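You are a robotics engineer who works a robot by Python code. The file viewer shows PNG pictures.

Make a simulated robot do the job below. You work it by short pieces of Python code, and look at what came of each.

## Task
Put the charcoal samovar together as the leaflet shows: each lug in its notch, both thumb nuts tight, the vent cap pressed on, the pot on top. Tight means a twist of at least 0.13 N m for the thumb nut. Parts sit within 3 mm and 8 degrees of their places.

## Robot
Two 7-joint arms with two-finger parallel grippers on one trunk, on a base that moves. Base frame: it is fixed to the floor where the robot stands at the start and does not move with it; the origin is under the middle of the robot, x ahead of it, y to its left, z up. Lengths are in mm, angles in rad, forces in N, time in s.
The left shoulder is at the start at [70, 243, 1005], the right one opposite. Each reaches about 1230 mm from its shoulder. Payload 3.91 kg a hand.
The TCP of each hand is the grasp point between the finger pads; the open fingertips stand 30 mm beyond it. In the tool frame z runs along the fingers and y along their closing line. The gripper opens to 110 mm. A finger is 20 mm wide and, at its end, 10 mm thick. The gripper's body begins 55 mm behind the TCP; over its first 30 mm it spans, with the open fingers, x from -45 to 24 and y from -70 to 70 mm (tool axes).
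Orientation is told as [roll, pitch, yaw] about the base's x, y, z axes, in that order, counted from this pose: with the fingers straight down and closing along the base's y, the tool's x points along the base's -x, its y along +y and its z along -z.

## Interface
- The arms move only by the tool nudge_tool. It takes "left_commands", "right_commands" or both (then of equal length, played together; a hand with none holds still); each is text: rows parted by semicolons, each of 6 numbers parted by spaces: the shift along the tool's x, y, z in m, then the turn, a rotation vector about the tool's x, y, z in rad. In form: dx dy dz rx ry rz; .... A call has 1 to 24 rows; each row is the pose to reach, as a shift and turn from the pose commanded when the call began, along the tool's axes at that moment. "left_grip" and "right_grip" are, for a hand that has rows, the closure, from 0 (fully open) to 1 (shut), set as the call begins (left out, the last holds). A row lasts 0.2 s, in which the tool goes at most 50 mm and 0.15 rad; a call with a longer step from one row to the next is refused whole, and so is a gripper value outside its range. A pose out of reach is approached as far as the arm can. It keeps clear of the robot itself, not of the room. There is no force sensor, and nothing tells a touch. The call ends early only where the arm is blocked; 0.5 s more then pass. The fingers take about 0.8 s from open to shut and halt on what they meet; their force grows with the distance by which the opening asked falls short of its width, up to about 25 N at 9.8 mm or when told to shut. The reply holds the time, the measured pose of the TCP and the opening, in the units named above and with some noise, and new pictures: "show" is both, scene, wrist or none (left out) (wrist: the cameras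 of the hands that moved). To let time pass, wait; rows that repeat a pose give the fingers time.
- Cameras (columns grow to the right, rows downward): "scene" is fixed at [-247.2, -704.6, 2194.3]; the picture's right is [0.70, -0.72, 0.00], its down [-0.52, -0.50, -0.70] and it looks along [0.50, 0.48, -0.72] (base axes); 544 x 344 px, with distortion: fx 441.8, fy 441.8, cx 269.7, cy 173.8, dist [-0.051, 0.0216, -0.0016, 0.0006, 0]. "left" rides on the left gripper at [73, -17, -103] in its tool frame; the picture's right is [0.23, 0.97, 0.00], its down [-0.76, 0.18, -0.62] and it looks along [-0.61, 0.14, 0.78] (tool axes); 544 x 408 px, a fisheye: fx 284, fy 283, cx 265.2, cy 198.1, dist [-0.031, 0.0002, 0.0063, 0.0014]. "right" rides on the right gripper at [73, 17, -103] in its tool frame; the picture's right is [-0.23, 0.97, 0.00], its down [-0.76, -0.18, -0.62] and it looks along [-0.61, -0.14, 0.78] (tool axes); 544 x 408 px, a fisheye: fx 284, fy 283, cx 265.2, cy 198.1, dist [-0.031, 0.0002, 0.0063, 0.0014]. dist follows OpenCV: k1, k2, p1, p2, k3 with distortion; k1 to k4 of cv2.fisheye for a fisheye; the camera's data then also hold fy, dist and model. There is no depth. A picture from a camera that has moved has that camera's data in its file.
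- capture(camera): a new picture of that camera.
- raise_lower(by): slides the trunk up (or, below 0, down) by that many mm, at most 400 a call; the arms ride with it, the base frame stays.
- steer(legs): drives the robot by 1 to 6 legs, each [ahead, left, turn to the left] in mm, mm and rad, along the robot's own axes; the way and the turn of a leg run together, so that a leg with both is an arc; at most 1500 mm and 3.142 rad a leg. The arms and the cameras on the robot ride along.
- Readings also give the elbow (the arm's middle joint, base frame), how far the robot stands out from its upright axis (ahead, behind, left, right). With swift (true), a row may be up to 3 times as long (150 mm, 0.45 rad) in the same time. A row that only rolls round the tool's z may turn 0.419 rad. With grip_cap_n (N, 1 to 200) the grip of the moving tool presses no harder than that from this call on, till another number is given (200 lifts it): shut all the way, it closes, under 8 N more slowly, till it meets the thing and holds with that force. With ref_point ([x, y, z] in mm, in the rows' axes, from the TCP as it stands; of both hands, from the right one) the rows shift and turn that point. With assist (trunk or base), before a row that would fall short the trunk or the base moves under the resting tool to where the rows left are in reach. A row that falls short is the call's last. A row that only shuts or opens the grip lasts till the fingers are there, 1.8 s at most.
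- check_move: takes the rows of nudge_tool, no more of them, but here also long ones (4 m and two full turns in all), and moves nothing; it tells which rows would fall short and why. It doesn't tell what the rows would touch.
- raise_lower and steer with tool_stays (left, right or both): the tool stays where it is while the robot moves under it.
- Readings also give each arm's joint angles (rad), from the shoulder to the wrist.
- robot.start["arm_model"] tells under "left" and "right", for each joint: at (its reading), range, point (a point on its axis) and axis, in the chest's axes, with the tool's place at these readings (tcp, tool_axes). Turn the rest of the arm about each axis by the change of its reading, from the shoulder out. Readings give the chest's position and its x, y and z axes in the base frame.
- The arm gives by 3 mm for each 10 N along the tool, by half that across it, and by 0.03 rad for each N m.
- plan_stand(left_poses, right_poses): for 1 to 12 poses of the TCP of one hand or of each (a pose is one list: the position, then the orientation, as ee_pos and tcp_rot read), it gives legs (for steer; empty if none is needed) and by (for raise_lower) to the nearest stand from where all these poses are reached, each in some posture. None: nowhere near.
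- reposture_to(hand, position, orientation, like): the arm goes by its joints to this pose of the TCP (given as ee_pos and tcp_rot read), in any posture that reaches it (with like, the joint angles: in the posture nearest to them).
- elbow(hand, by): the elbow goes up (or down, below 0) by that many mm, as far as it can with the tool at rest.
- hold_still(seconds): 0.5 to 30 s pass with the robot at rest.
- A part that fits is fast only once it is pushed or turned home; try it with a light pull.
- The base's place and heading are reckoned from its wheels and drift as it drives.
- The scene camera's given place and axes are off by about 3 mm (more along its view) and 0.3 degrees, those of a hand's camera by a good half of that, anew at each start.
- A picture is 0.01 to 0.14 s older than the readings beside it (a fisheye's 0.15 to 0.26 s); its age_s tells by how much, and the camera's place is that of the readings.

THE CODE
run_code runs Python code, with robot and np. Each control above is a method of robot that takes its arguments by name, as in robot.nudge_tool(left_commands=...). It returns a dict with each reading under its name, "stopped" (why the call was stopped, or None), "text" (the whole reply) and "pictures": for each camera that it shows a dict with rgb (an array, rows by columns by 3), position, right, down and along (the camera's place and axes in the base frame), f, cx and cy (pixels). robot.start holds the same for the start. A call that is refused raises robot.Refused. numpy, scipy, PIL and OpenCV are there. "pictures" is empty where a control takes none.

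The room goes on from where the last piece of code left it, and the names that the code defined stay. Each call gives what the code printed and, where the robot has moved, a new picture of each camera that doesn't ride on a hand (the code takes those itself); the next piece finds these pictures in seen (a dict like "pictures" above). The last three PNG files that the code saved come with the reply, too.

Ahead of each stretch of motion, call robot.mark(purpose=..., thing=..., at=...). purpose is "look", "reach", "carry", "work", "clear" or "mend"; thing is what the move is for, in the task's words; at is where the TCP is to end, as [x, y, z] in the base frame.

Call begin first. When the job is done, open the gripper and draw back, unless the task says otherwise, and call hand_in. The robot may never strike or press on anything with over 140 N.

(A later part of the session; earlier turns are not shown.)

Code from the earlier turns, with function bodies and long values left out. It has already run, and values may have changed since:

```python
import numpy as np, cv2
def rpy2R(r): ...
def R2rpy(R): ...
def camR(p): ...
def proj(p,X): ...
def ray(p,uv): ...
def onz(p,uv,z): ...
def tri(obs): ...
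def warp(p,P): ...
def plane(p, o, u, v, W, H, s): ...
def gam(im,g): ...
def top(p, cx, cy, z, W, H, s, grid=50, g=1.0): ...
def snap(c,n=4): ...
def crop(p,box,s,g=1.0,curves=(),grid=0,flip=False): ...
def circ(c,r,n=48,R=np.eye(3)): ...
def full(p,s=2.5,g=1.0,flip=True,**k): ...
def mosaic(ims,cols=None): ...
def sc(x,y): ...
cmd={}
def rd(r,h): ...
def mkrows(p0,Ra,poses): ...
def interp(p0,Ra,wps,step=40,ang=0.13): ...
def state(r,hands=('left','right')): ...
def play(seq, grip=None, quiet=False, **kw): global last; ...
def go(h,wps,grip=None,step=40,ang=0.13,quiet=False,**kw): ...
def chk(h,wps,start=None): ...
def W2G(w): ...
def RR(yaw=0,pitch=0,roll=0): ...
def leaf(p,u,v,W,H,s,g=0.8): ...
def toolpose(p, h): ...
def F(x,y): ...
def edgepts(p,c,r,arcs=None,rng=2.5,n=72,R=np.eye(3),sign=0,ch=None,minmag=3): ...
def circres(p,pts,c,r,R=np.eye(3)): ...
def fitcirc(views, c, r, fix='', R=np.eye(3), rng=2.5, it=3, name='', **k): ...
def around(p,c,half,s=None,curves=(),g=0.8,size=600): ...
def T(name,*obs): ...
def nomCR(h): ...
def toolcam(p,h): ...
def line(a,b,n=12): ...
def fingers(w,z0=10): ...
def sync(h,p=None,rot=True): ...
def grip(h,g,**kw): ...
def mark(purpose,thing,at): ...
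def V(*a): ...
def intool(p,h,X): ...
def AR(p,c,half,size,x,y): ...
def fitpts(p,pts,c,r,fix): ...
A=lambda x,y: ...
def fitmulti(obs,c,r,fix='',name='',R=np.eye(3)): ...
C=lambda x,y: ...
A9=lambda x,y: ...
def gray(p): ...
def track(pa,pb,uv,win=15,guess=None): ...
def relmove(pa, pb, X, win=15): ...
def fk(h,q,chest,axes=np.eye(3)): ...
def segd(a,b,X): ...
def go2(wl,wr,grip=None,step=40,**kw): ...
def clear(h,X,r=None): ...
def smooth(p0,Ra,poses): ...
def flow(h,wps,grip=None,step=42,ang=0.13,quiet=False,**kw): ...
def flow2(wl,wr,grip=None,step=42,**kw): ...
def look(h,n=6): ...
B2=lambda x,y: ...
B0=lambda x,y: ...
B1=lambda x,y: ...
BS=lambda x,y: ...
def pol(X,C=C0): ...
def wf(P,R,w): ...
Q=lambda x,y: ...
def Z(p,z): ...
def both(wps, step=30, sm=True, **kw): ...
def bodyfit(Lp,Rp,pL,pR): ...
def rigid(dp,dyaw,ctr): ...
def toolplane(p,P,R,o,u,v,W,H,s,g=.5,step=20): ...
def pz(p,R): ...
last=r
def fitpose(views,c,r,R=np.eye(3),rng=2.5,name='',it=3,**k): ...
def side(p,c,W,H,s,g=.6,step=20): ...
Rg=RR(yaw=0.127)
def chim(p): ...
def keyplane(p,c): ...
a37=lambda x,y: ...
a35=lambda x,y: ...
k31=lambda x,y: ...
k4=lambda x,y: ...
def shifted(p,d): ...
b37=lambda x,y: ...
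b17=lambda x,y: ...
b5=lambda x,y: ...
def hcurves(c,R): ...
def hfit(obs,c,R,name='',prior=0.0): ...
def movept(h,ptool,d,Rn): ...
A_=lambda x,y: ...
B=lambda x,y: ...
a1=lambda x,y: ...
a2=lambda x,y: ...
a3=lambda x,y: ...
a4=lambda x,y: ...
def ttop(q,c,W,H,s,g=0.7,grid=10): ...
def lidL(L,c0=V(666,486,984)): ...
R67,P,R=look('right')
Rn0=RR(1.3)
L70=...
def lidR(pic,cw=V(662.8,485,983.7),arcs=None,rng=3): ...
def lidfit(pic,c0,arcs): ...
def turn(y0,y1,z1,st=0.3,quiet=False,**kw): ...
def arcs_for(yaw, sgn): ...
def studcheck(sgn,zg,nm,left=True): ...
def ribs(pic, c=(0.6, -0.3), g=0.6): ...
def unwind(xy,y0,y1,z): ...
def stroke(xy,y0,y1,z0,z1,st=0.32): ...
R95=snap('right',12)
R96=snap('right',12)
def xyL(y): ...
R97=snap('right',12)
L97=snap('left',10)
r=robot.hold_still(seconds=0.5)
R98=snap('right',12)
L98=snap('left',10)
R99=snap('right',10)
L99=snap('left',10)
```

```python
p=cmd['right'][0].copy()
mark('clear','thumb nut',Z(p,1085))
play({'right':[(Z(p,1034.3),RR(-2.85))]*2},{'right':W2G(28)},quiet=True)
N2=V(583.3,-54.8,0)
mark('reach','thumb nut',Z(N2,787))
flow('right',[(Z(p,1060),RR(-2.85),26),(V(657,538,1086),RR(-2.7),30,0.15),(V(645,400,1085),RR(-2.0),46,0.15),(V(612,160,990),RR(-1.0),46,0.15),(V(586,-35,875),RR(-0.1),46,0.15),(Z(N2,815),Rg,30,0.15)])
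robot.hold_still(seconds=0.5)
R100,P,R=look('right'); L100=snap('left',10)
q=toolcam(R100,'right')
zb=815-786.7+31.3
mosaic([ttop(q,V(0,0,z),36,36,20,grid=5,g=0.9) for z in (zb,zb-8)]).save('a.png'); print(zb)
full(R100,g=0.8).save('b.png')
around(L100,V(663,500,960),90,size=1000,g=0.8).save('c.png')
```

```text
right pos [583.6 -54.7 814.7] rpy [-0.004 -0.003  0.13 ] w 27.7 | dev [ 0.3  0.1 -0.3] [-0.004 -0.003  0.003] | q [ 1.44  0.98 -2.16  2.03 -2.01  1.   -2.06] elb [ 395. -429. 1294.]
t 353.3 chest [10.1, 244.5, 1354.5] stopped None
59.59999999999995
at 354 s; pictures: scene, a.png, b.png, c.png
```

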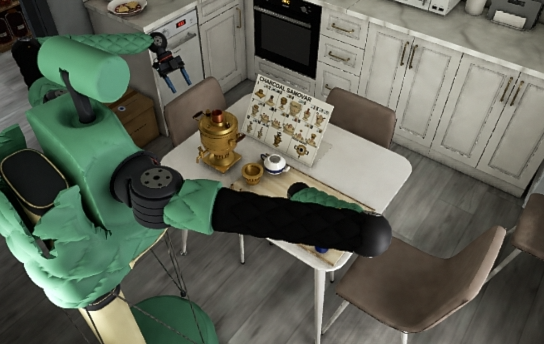

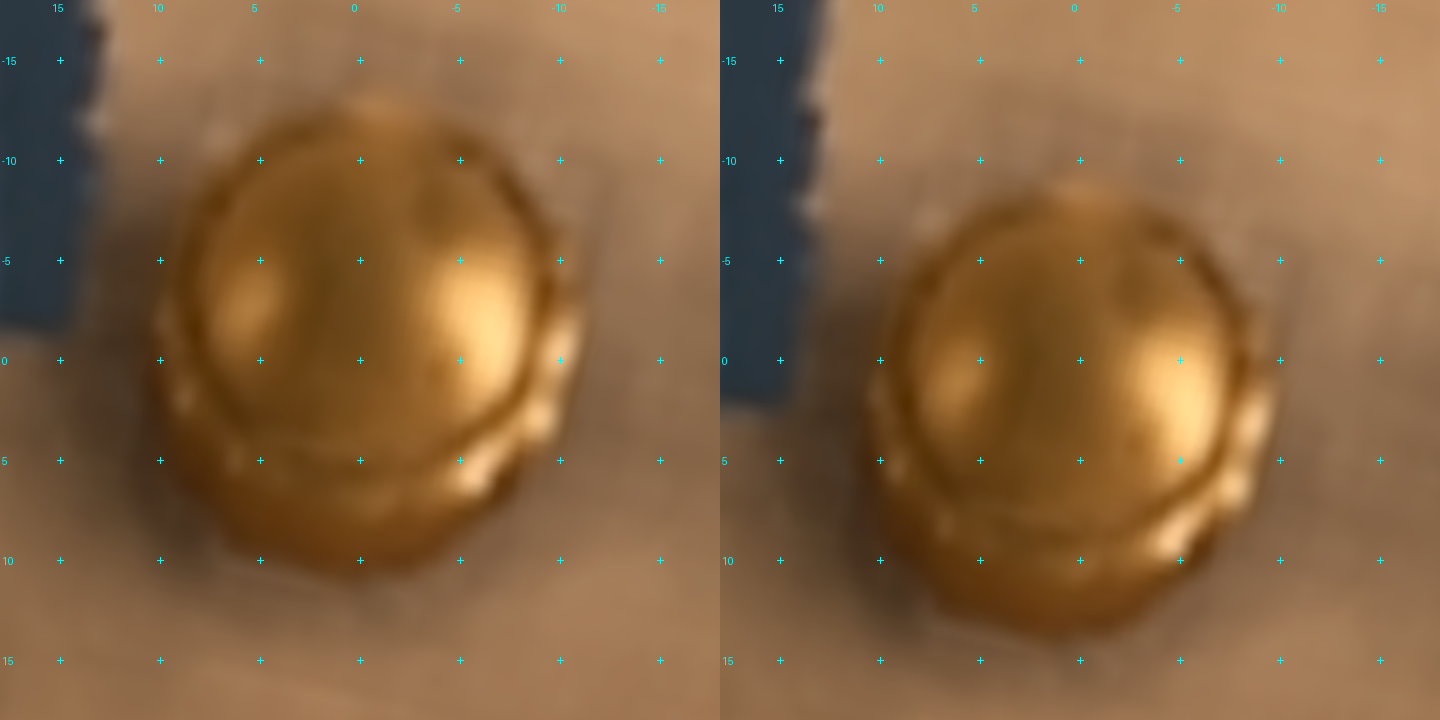

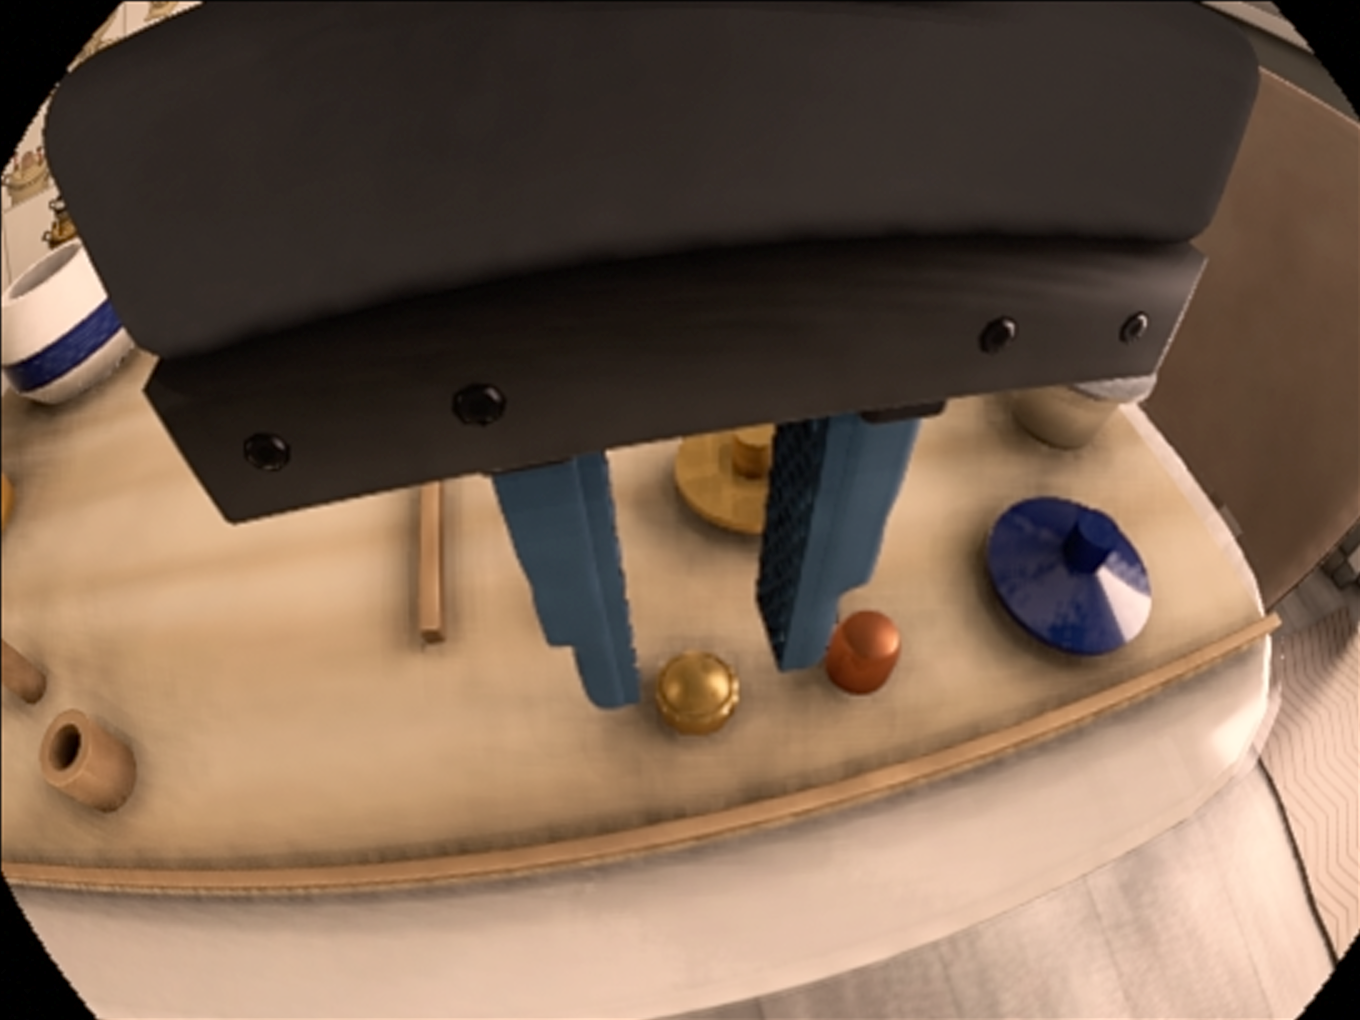

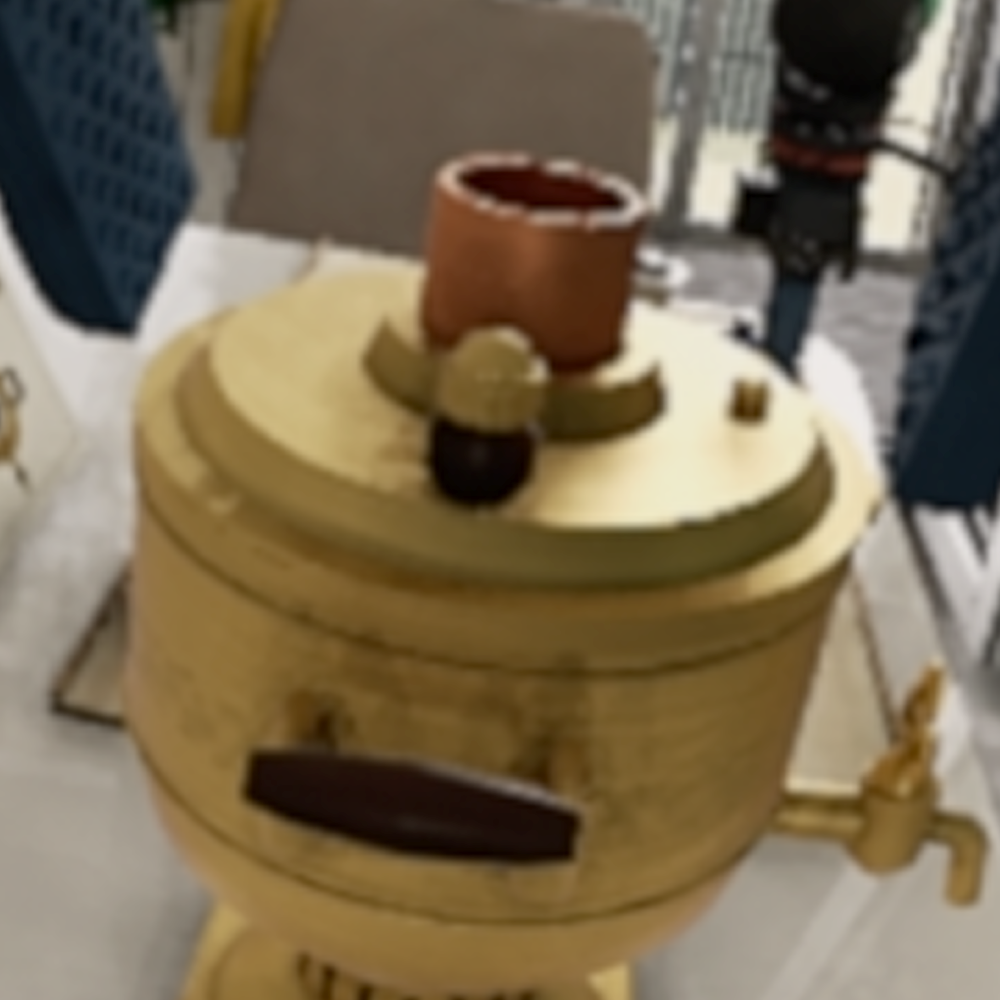

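```python
p=Z(cmd['right'][0]+Rg@V(0.0,0.3,0),786.7)
go('right',[(p+V(0,0,5),Rg,12),(p,Rg,5)],quiet=True)
grip('right',1,grip_cap_n=20)
R101=snap('right',6)
w=last['right_gripper_width']; assert 17<w<20
SR=V(667,426.5,0)
mark('carry','thumb nut',Z(SR,1040))
wps=[(Z(p,800),Rg,14),(V(585,-45,865),RR(0.25),34),(V(612,160,1000),RR(0.8),46),(V(656,370,1080),RR(1.25),44),(Z(SR,1078),Rn0,28),(Z(SR,1072),Rn0,10)]
flow('right',wps)
robot.hold_still(seconds=0.5)
R102,P,R=look('right',10); q=toolcam(R102,'right')
full(R102,g=0.8).save('b.png')
mosaic([ttop(toolcam(R101,'right'),V(0,0,31.5),36,44,18,grid=5,g=0.7),ttop(q,V(0,0,31.5),36,44,18,grid=5,g=0.7),ttop(q,V(0,0,69.5),36,44,18,grid=5,g=0.6)]).save('a.png')
```

```text
right pos [584.2 -55.5 785.4] rpy [-0.003  0.001  0.127] w 19.0 | dev [ 0.9 -1.  -1.3] [-0.003  0.001  0.   ] | q [ 1.4   0.96 -2.16  1.99 -2.03  0.97 -2.05] elb [ 401. -420. 1275.]
t 355.6 chest [10.1, 244.4, 1354.4] stopped None
right pos [ 666.7  425.6 1072.8] rpy [-0.003 -0.003  1.295] w 19.0 | dev [-0.3 -0.9  0.8] [ 0.002 -0.004 -0.005] | q [ 1.67  0.19 -1.85  1.75 -1.53  1.29 -2.88] elb [ 608.  -62. 1403.]
t 359.9 chest [11.0, 248.4, 1357.8] stopped None
at 360 s; pictures: scene, b.png, a.png
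```

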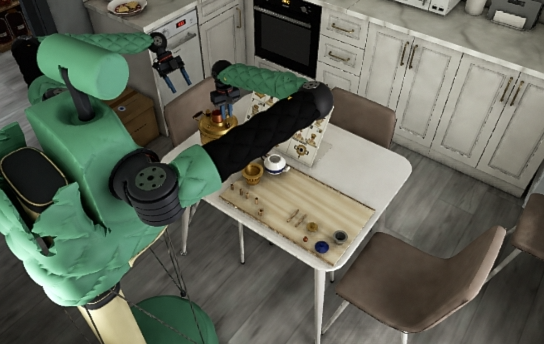

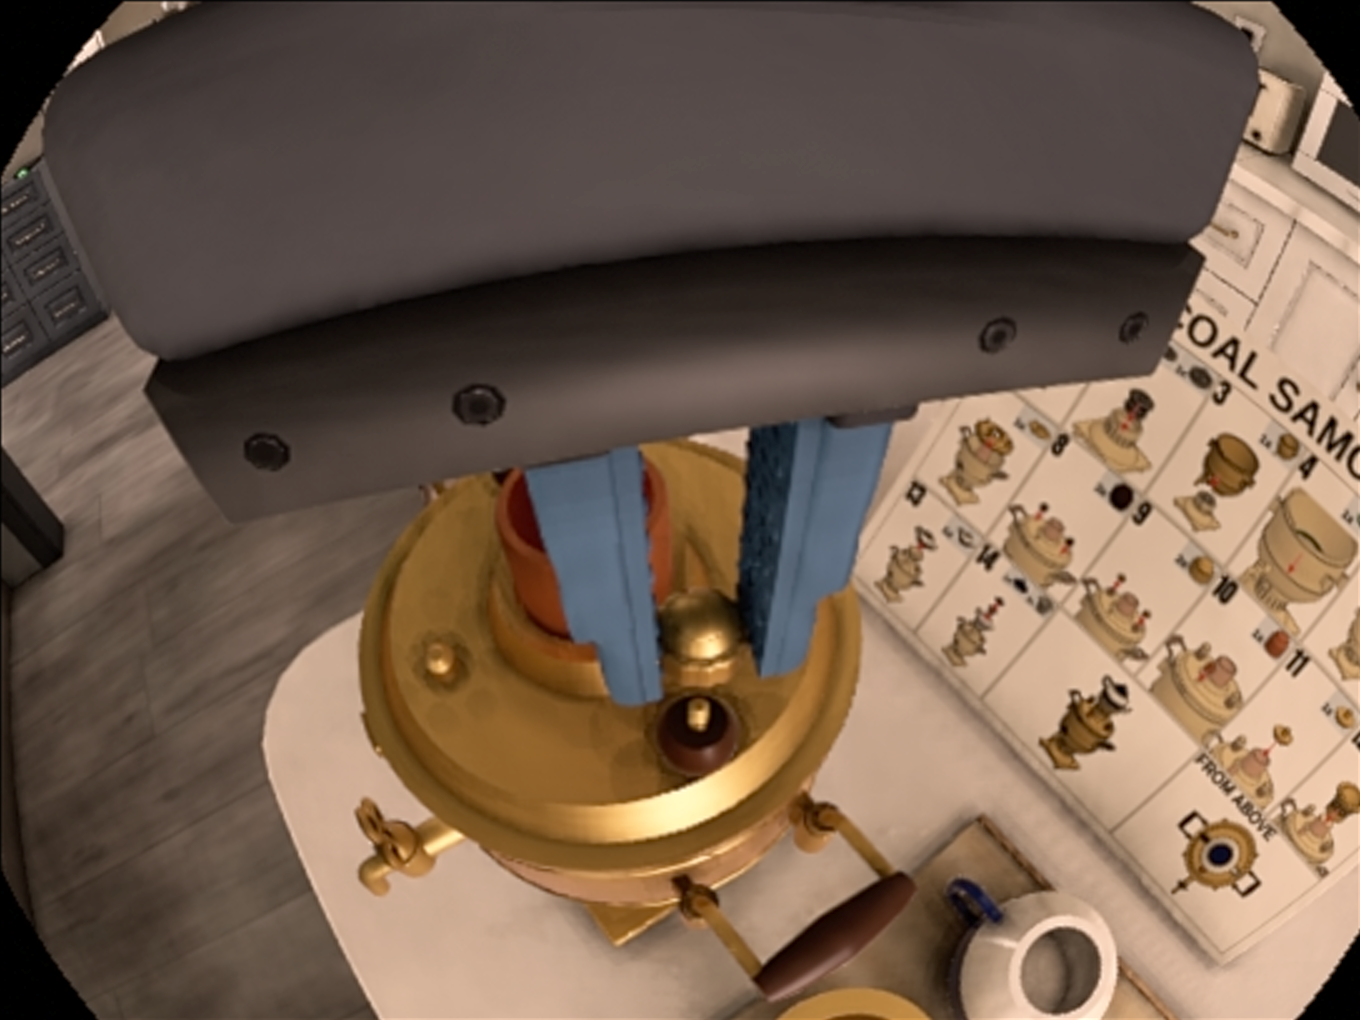

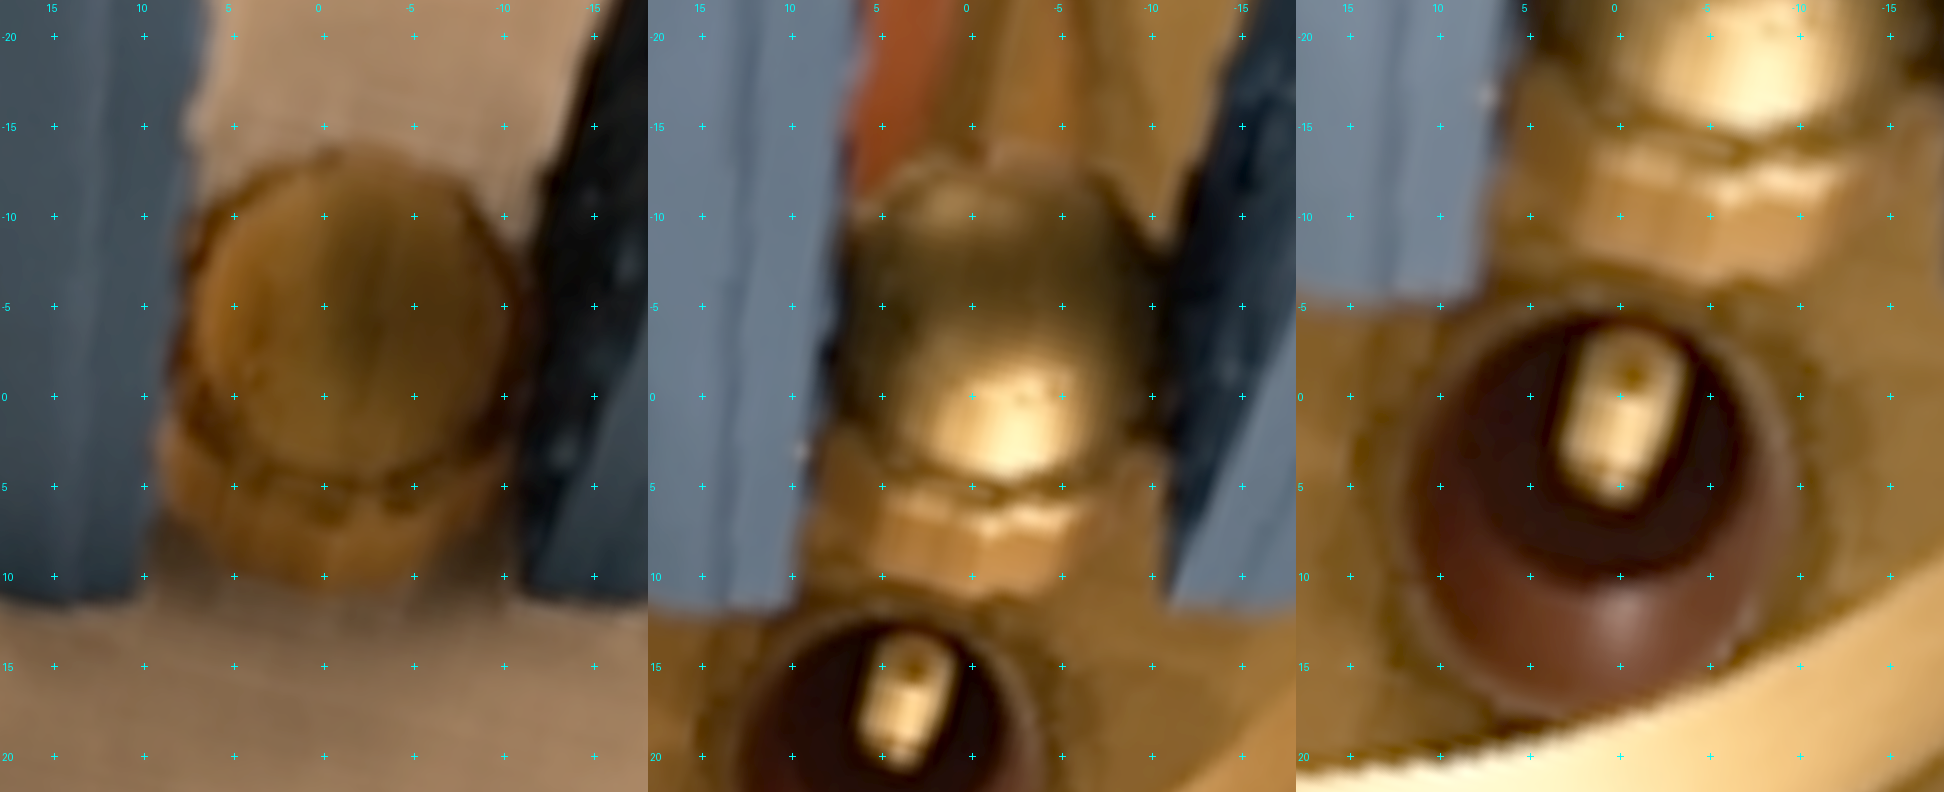

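```python
e=cmd['right'][1].T@V(-np.sin(0.07),np.cos(0.07),0)
c0=V(2,0.5,88)+60.9*e; print(c0)
arcsR=[(-90,-35),(5,130)]
c1=lidfit(R102,c0,arcsR)
zk=c1[2]-18
kt,_=fitcirc([(q,[(-80,80)])],V(2.5,0.4,zk),7.9,fix='zr',name='knob top',sign=1,rng=1.5,minmag=1)
print('r',np.linalg.norm((kt-c1)[:2]),'vec',kt-c1)
vecR=kt-c1
mosaic([ttop(q,V(0,0,zk),24,24,30,grid=2,g=0.7),ttop(q,V(0,0,c1[2]-28.5),24,24,30,grid=2,g=0.9)]).save('a.png')
full(q,g=0.8,curves=[circ(c1,71.3,72),circ(kt,7.9,12)]).save('b.png')
```

```text
[-55.39756804  20.85507758  88.        ]
lid rim (tool) c [-55.7  20.6 100.5] r 88.4 n [35] res 0.12
lid top (tool) c [-55.7  20.9  89. ] r 71.3 n [32] res 0.14
knob top c [ 2.5  0.4 71. ] r 7.9 n [33] res 0.10
r 61.757654047735876 vec [ 58.25592304 -20.5001284  -18.        ]
at 360 s; pictures: a.png, b.png
```

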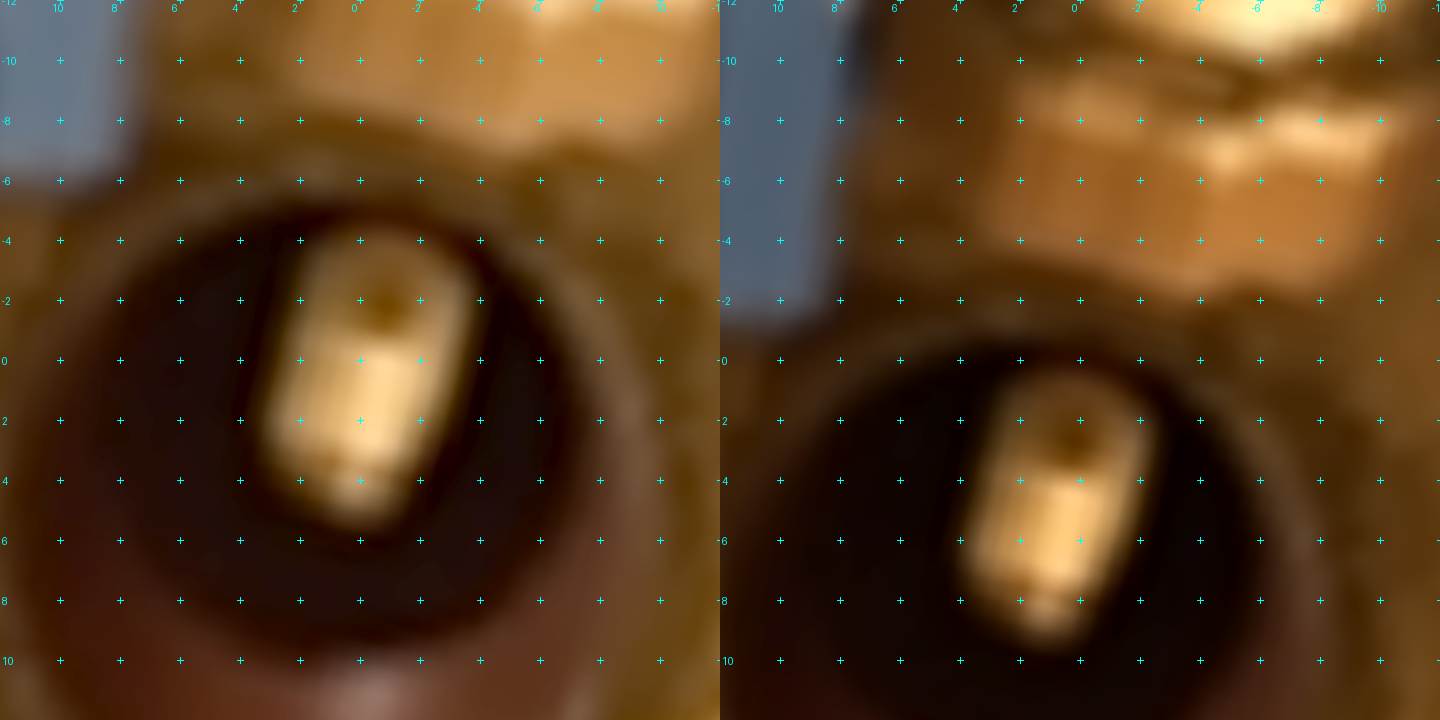

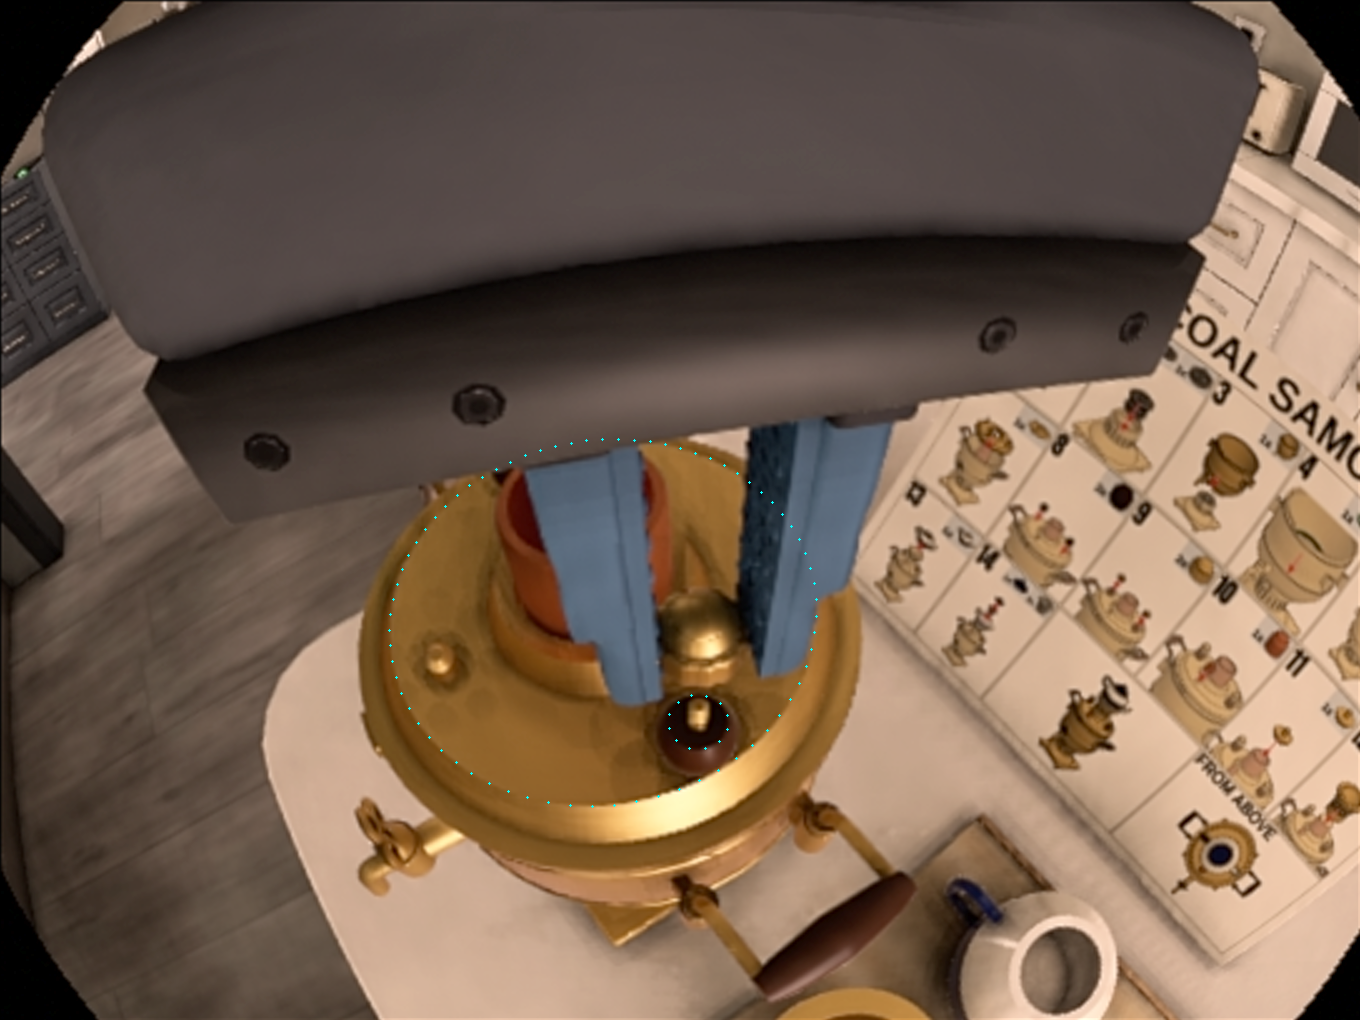

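```python
p=cmd['right'][0]+Rn0@V(1.4,0.5,0)
go('right',[(Z(p,1054),Rn0,9),(Z(p,1048),Rn0,6)])
robot.hold_still(seconds=0.5)
R103,P,R=look('right',10); q=toolcam(R103,'right')
c2=lidfit(R103,c1+V(-1.4,-0.5,-24),[(-80,-45),(15,125)])
print('stud by vec',c2+vecR)
kt2,_=fitcirc([(q,[(-70,70)])],c2+vecR,7.9,fix='zr',name='knob top',sign=1,rng=1.5,minmag=1)
mosaic([ttop(q,V(0,0,c2[2]-18),36,44,18,grid=5,g=0.6),ttop(q,V(0,0,31.5),36,44,18,grid=5,g=0.7)]).save('a.png')
```

```text
right pos [ 666.3  425.3 1046.3] rpy [-3.000e-03 -1.000e-03  1.295e+00] w 19.0 | dev [ 0.2  0.  -1.7] [ 0.    -0.003 -0.005] | q [ 1.64  0.18 -1.87  1.74 -1.56  1.27 -2.88] elb [ 610.  -59. 1388.]
t 361.5 chest [11.1, 248.4, 1357.8] stopped None
lid rim (tool) c [-56.8  19.2  75. ] r 88.4 n [28] res 0.28
lid top (tool) c [-56.6  19.2  63.1] r 71.3 n [21] res 0.12
stud by vec [ 1.6261903  -1.28530006 45.09679048]
knob top c [ 1.6 -0.9 45.1] r 7.9 n [29] res 0.19
at 362 s; pictures: scene, a.png
```

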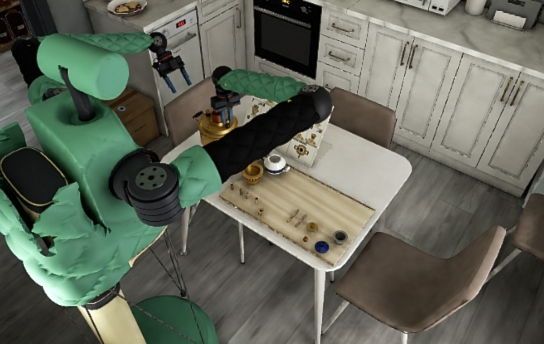

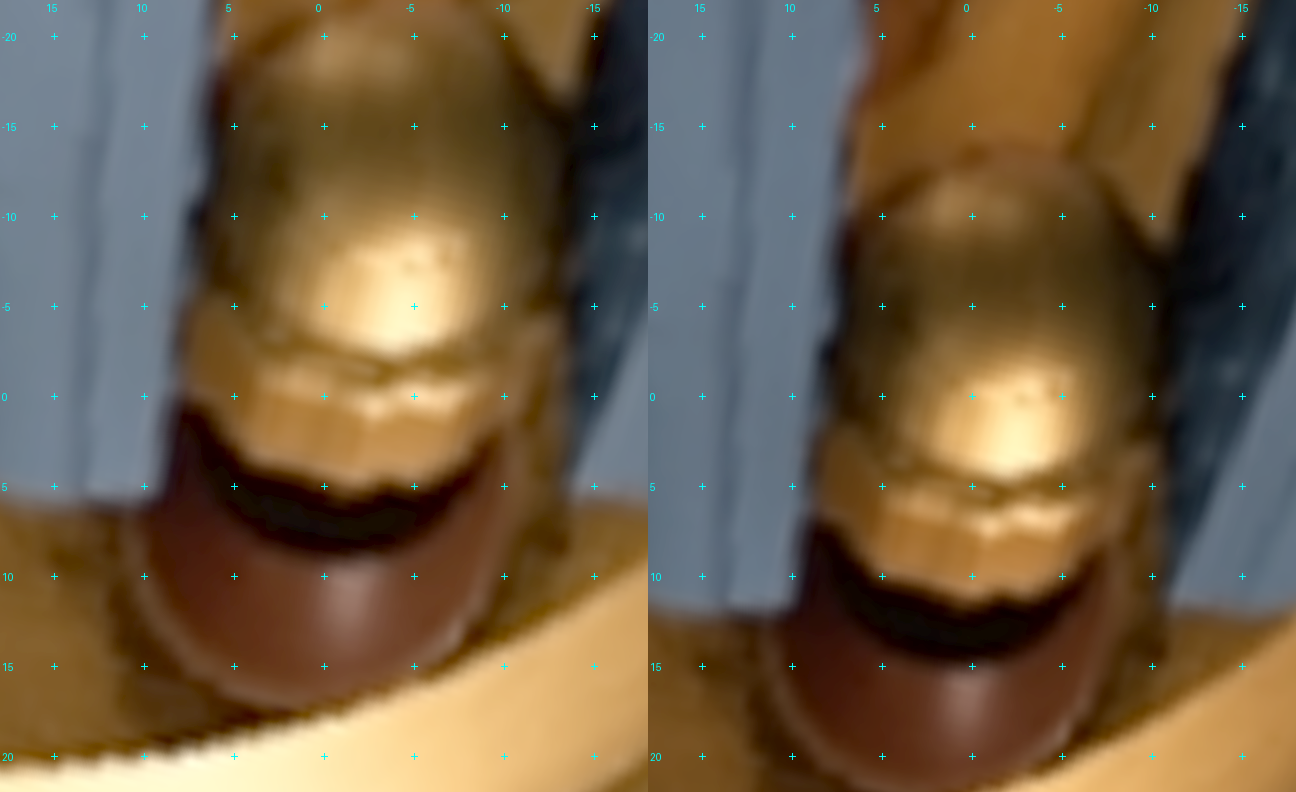

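```python
p=cmd['right'][0]+Rn0@V(0.5,-0.9,0)
play({'right':[(Z(p,1048),Rn0),(Z(p,1048),Rn0),(Z(p,1046.5),Rn0),(Z(p,1045),Rn0),(Z(p,1043.5),Rn0),(Z(p,1042.5),Rn0)]})
robot.hold_still(seconds=0.5)
R104,P,R=look('right',8); q=toolcam(R104,'right')
c3=lidfit(R104,c2+V(-0.5,0.9,-5),[(-75,-45),(15,120)])
print('stud by vec',c3+vecR)
mosaic([ttop(q,V(0,0,c3[2]-18),36,44,18,grid=5,g=0.6),ttop(q,V(0,0,31.5),36,44,18,grid=5,g=0.7)]).save('a.png')
```

```text
right pos [ 667.4  425.4 1041. ] rpy [-3.000e-03 -1.000e-03  1.295e+00] w 19.0 | dev [ 0.5  0.8 -1.5] [ 0.    -0.003 -0.005] | q [ 1.64  0.18 -1.87  1.74 -1.56  1.27 -2.88] elb [ 611.  -58. 1386.]
t 363.5 chest [10.8, 248.4, 1357.8] stopped None
lid rim (tool) c [-56.5  20.8  68.9] r 88.4 n [26] res 0.19
lid top (tool) c [-56.4  20.9  57.3] r 71.3 n [19] res 0.10
stud by vec [ 1.88449963  0.44601373 39.29308063]
at 364 s; pictures: scene, a.png
```

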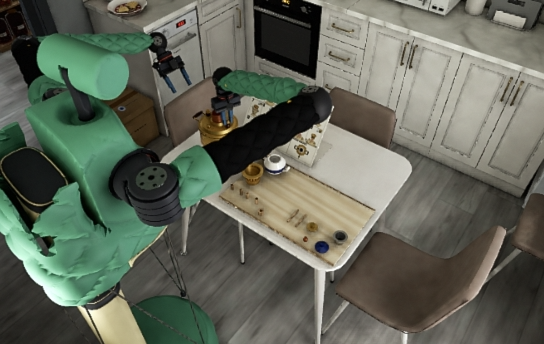

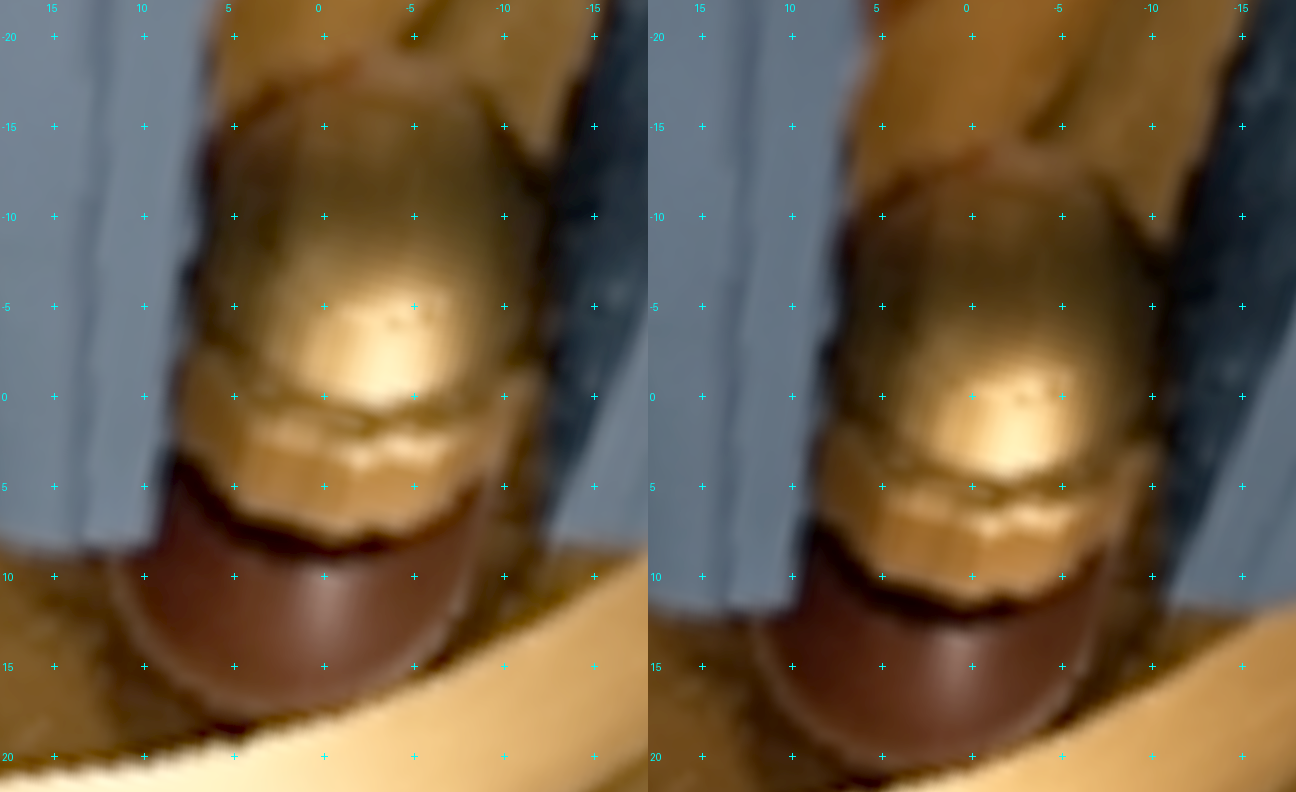

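```python
p=cmd['right'][0]+Rn0@V(0.3,0.3,0)
go('right',[(Z(p,1036.8),Rn0,2)])
robot.hold_still(seconds=0.5)
R105,P,R=look('right',8); q=toolcam(R105,'right')
c4=lidfit(R105,c3+V(-0.3,-0.3,-3.5),[(-70,-45),(15,120)])
print('stud by vec',c4+vecR, cmd['right'][0])
mosaic([ttop(q,V(0,0,c4[2]-18),36,44,18,grid=5,g=0.6),ttop(q,V(0,0,31.5),36,44,18,grid=5,g=0.7)]).save('a.png')
```

```text
right pos [ 666.5  424.3 1038.7] rpy [-0.003 -0.003  1.295] w 19.0 | dev [-0.  -0.1  1.9] [ 0.002 -0.004 -0.005] | q [ 1.64  0.18 -1.87  1.74 -1.57  1.27 -2.88] elb [ 610.  -55. 1381.]
t 364.8 chest [10.7, 248.4, 1358.0] stopped None
lid rim (tool) c [-57.1  20.5  66. ] r 88.4 n [24] res 0.13
lid top (tool) c [-56.9  20.5  54.4] r 71.3 n [18] res 0.05
stud by vec [ 1.389577    0.03800071 36.41497514] [ 666.5078584   424.35342211 1036.8       ]
at 365 s; pictures: scene, a.png
```

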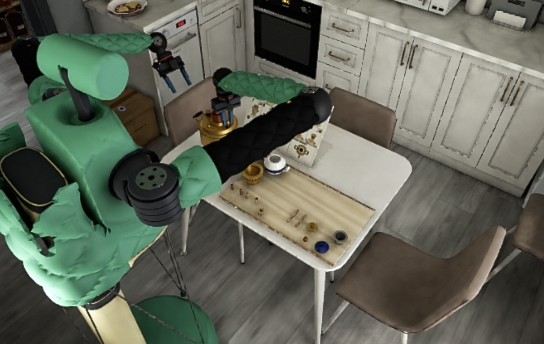

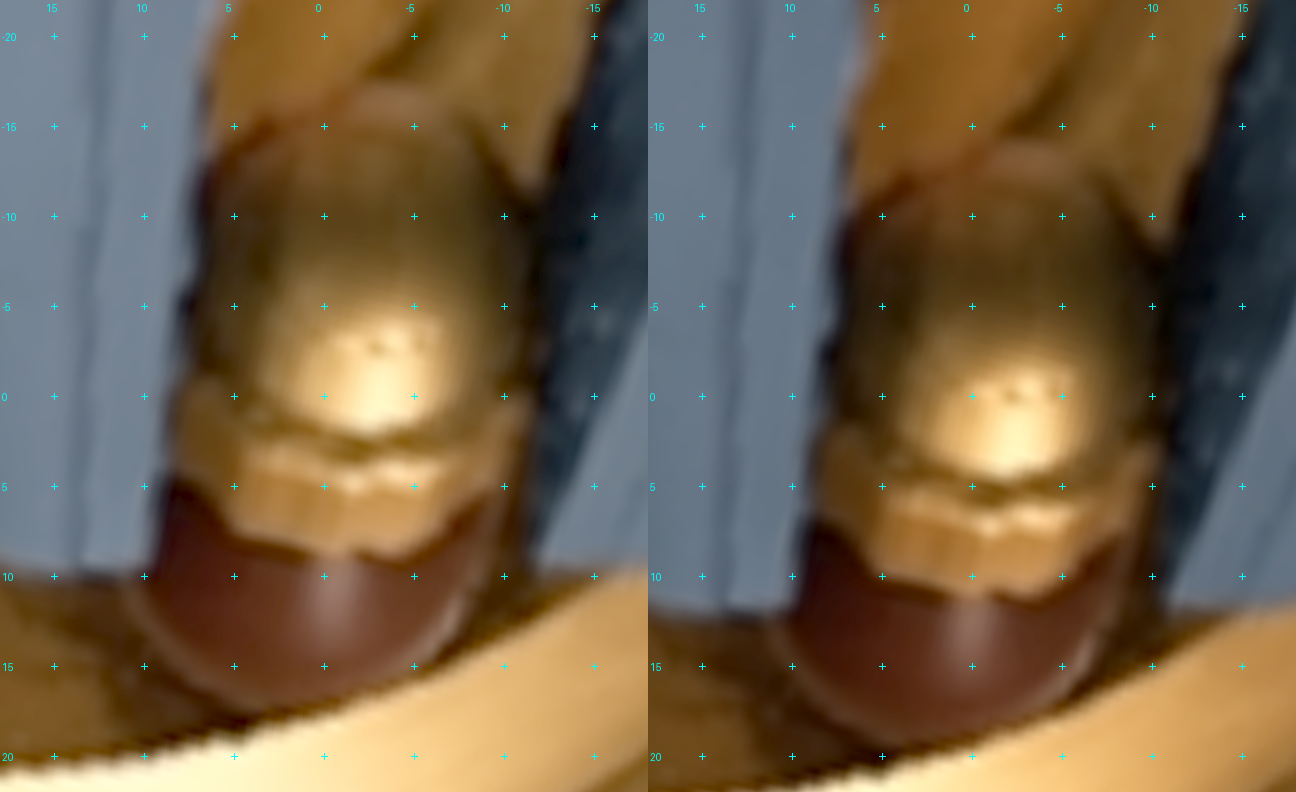

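```python
def xyR(y): 
    return V(666.5+np.interp(y,[-4.5,-1.5,1.3],[1.1,0.7,0]),424.4+np.interp(y,[-4.5,-1.5,1.3],[0.5,1.1,0]),0)
def endcheck(nm):
    Rp=snap('right',8); q=toolcam(Rp,'right'); e=cmd['right'][1].T@V(-np.sin(0.07),np.cos(0.07),0)
    c0=V(0.5,0,cmd['right'][0][2]-985)+60.9*e
    c=lidfit(Rp,c0,[(-70,-40),(-15,-10),(25,90)]); print(nm,'stud',np.round(c-60.9*e,1))
    return Rp,ttop(q,V(0,0,31.5),36,44,15,grid=5,g=0.7)
mark('work','thumb nut',Z(xyR(1.3),1034))
stroke(xyR,1.3,-4.5,1037.4,1036.8)
R106,im1=endcheck('1st')
unwind(xyR,-4.5,1.3,1036.8)
grip('right',1,grip_cap_n=200)
stroke(xyR,1.3,-4.5,1036.8,1035.7)
R107,im2=endcheck('2nd')
mosaic([im1,im2]).save('a.png'); full(R107,g=0.8).save('b.png')
```

```text
right pos [ 668.1  424.9 1037.3] rpy [ 0.000e+00 -1.000e-03  1.782e+00] w 19.0 | dev [0.5 0.  0.5] [ 0.001  0.    -0.001] | q [ 1.7   0.15 -1.95  1.73 -1.5   1.19  2.91] elb [ 608.  -44. 1415.]
t 369.5 chest [11.9, 249.6, 1359.3] stopped None
lid rim (tool) c [-59.8  -6.5  61. ] r 88.4 n [13] res 0.38
lid top (tool) c [-55.   -7.6  34.9] r 71.3 n [9] res 0.14
1st stud [ 5.3  1.1 34.9]
right pos [ 665.6  424.6 1037.2] rpy [ 0.002 -0.003  1.295] w 18.0 | dev [-0.9  0.2  0.4] [ 0.003  0.001 -0.005] | q [ 1.64  0.18 -1.88  1.74 -1.57  1.26 -2.88] elb [ 611.  -54. 1384.]
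t 374.7 chest [12.6, 249.5, 1357.5] stopped None
right pos [ 667.8  427.5 1036.1] rpy [0.    0.003 1.775] w 17.7 | dev [0.2 2.6 0.4] [-0.003 -0.001 -0.008] | q [ 1.7   0.15 -1.96  1.73 -1.51  1.19  2.92] elb [ 606.  -44. 1415.]
t 379.2 chest [12.0, 248.7, 1359.6] stopped None
lid rim (tool) c [-60.1  -8.8  64.8] r 88.4 n [20] res 0.23
lid top (tool) c [-60.5  -9.1  50.6] r 71.3 n [13] res 0.14
2nd stud [-0.2 -0.4 50.6]
at 379 s; pictures: scene, a.png, b.png
```

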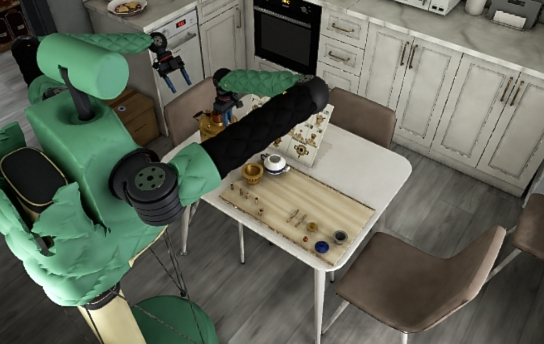

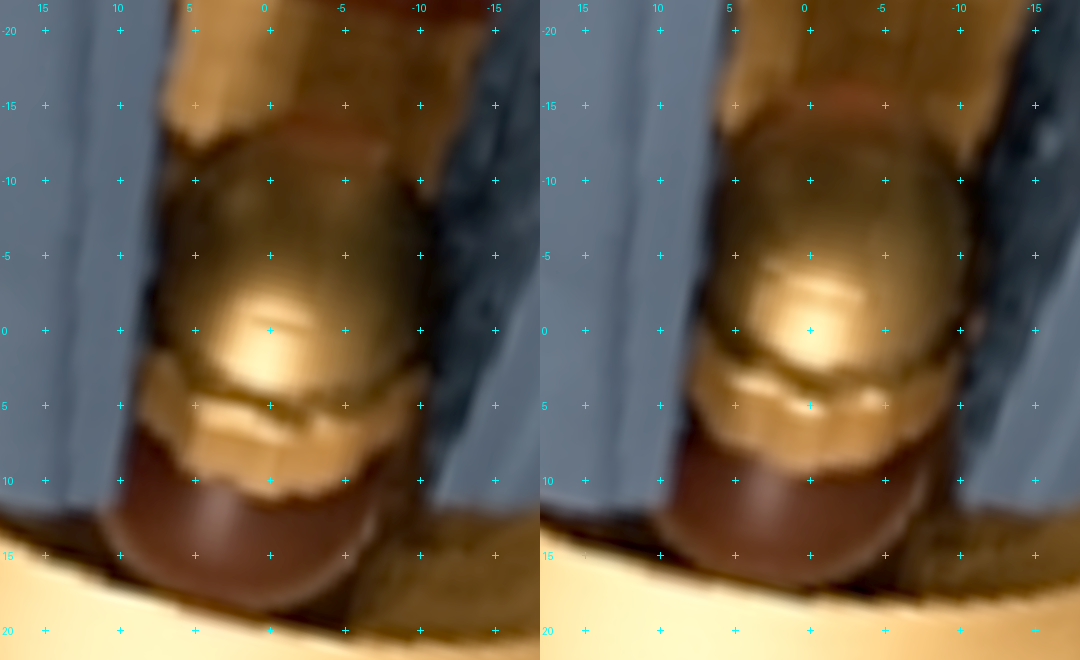

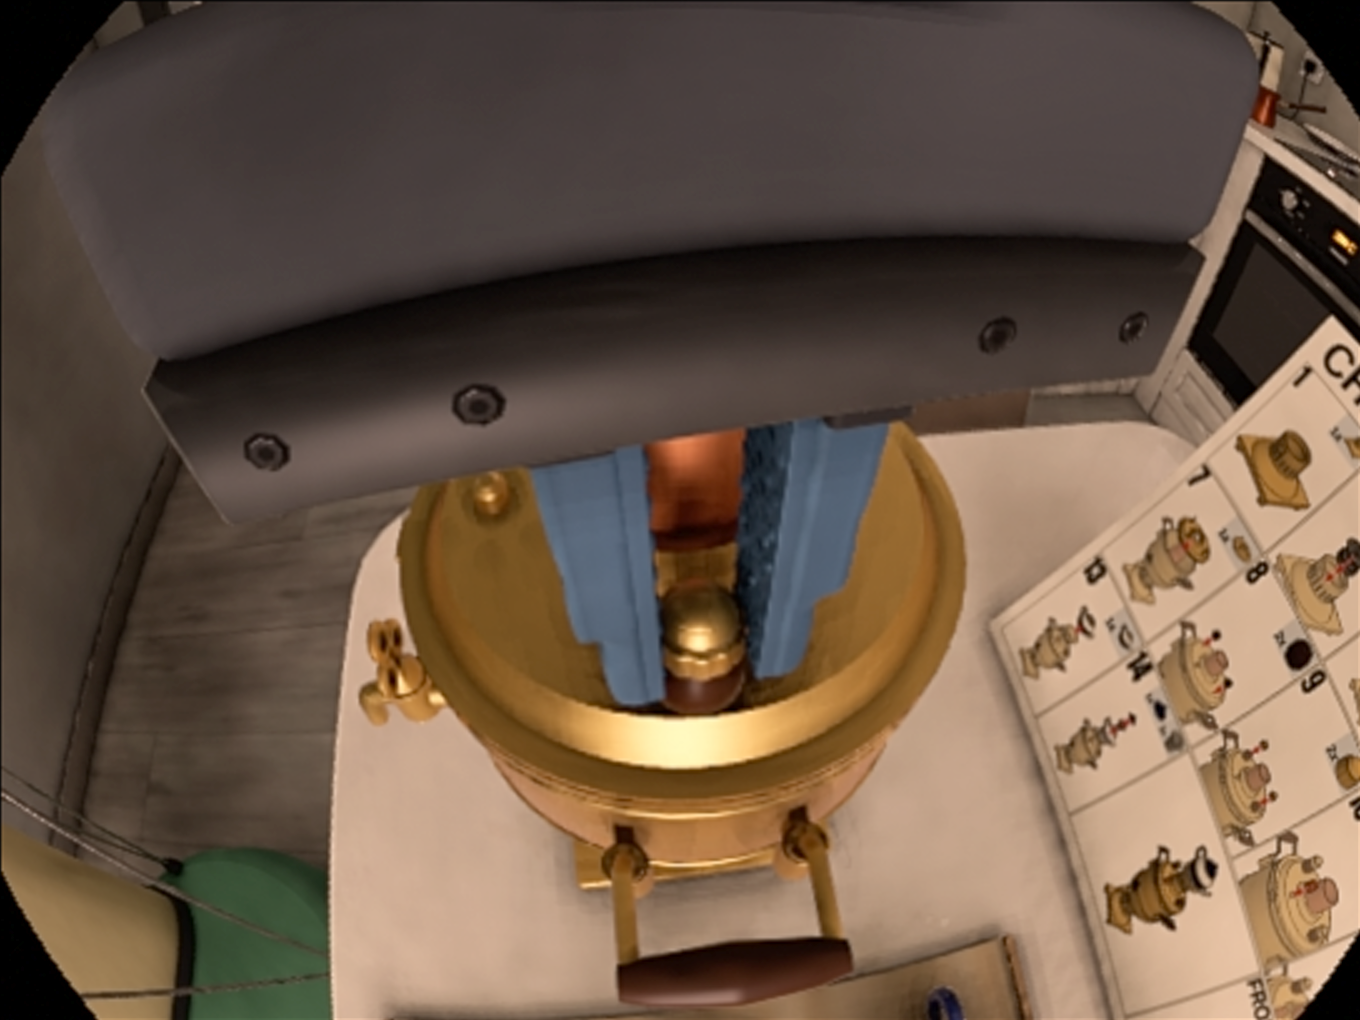

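```python
def xyR(y): 
    return V(666.5+np.interp(y,[-4.5,-1.5,1.3],[1.1,0.7,0.3]),424.4+np.interp(y,[-4.5,-1.5,1.3],[1.5,1.2,0.9]),0)
unwind(xyR,-4.5,1.3,1035.9)
grip('right',1)
stroke(xyR,1.3,-4.5,1035.9,1034.7)
R108,im1=endcheck('3rd')
unwind(xyR,-4.5,1.3,1035.0)
grip('right',1)
stroke(xyR,1.3,-4.5,1035.0,1033.8)
R109,im2=endcheck('4th')
L109=snap('left',10)
mosaic([im1,im2]).save('a.png'); full(R109,g=0.8).save('b.png')
mosaic([around(L,V(663,500,930),100,size=750,g=0.8) for L in (L100,L109)]).save('c.png')
```

```text
right pos [ 667.   425.  1035.7] rpy [-1.000e-03 -3.000e-03  1.302e+00] w 18.7 | dev [ 0.2 -0.3 -0.2] [ 0.003 -0.002  0.002] | q [ 1.63  0.18 -1.88  1.74 -1.57  1.26 -2.89] elb [ 609.  -56. 1384.]
t 383.8 chest [12.9, 249.9, 1360.4] stopped None
right pos [ 669.   425.5 1034.6] rpy [-0.003  0.002  1.774] w 17.5 | dev [ 1.4 -0.4 -0.1] [-0.001 -0.003 -0.009] | q [ 1.66  0.17 -1.91  1.73 -1.55  1.23  2.92] elb [ 614.  -53. 1398.]
t 388.1 chest [12.6, 248.7, 1358.9] stopped None
lid rim (tool) c [-59.2 -11.   63.2] r 88.4 n [21] res 0.23
lid top (tool) c [-35.3  10.9  13.5] r 71.3 n [5] res 0.06
3rd stud [25.  19.5 13.5]
right pos [ 666.8  424.8 1035.6] rpy [-0.003  0.002  1.302] w 18.8 | dev [ 0.  -0.5  0.6] [-0.003 -0.002  0.002] | q [ 1.63  0.18 -1.88  1.73 -1.57  1.26 -2.89] elb [ 611.  -54. 1385.]
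t 392.9 chest [13.4, 249.2, 1360.8] stopped None
right pos [ 667.4  426.  1034.2] rpy [-0.003  0.004  1.782] w 17.9 | dev [-0.2  0.1  0.4] [-0.003 -0.004 -0.001] | q [ 1.66  0.17 -1.91  1.73 -1.54  1.24  2.91] elb [ 612.  -52. 1392.]
t 397.1 chest [11.9, 249.0, 1354.6] stopped None
lid rim (tool) c [-59.9  -9.3  60. ] r 88.4 n [11] res 0.61
lid top (tool) c [-63.1  -8.3  54.1] r 71.3 n [7] res 0.37
4th stud [-2.8  0.4 54.1]
at 397 s; pictures: scene, a.png, b.png, c.png
```

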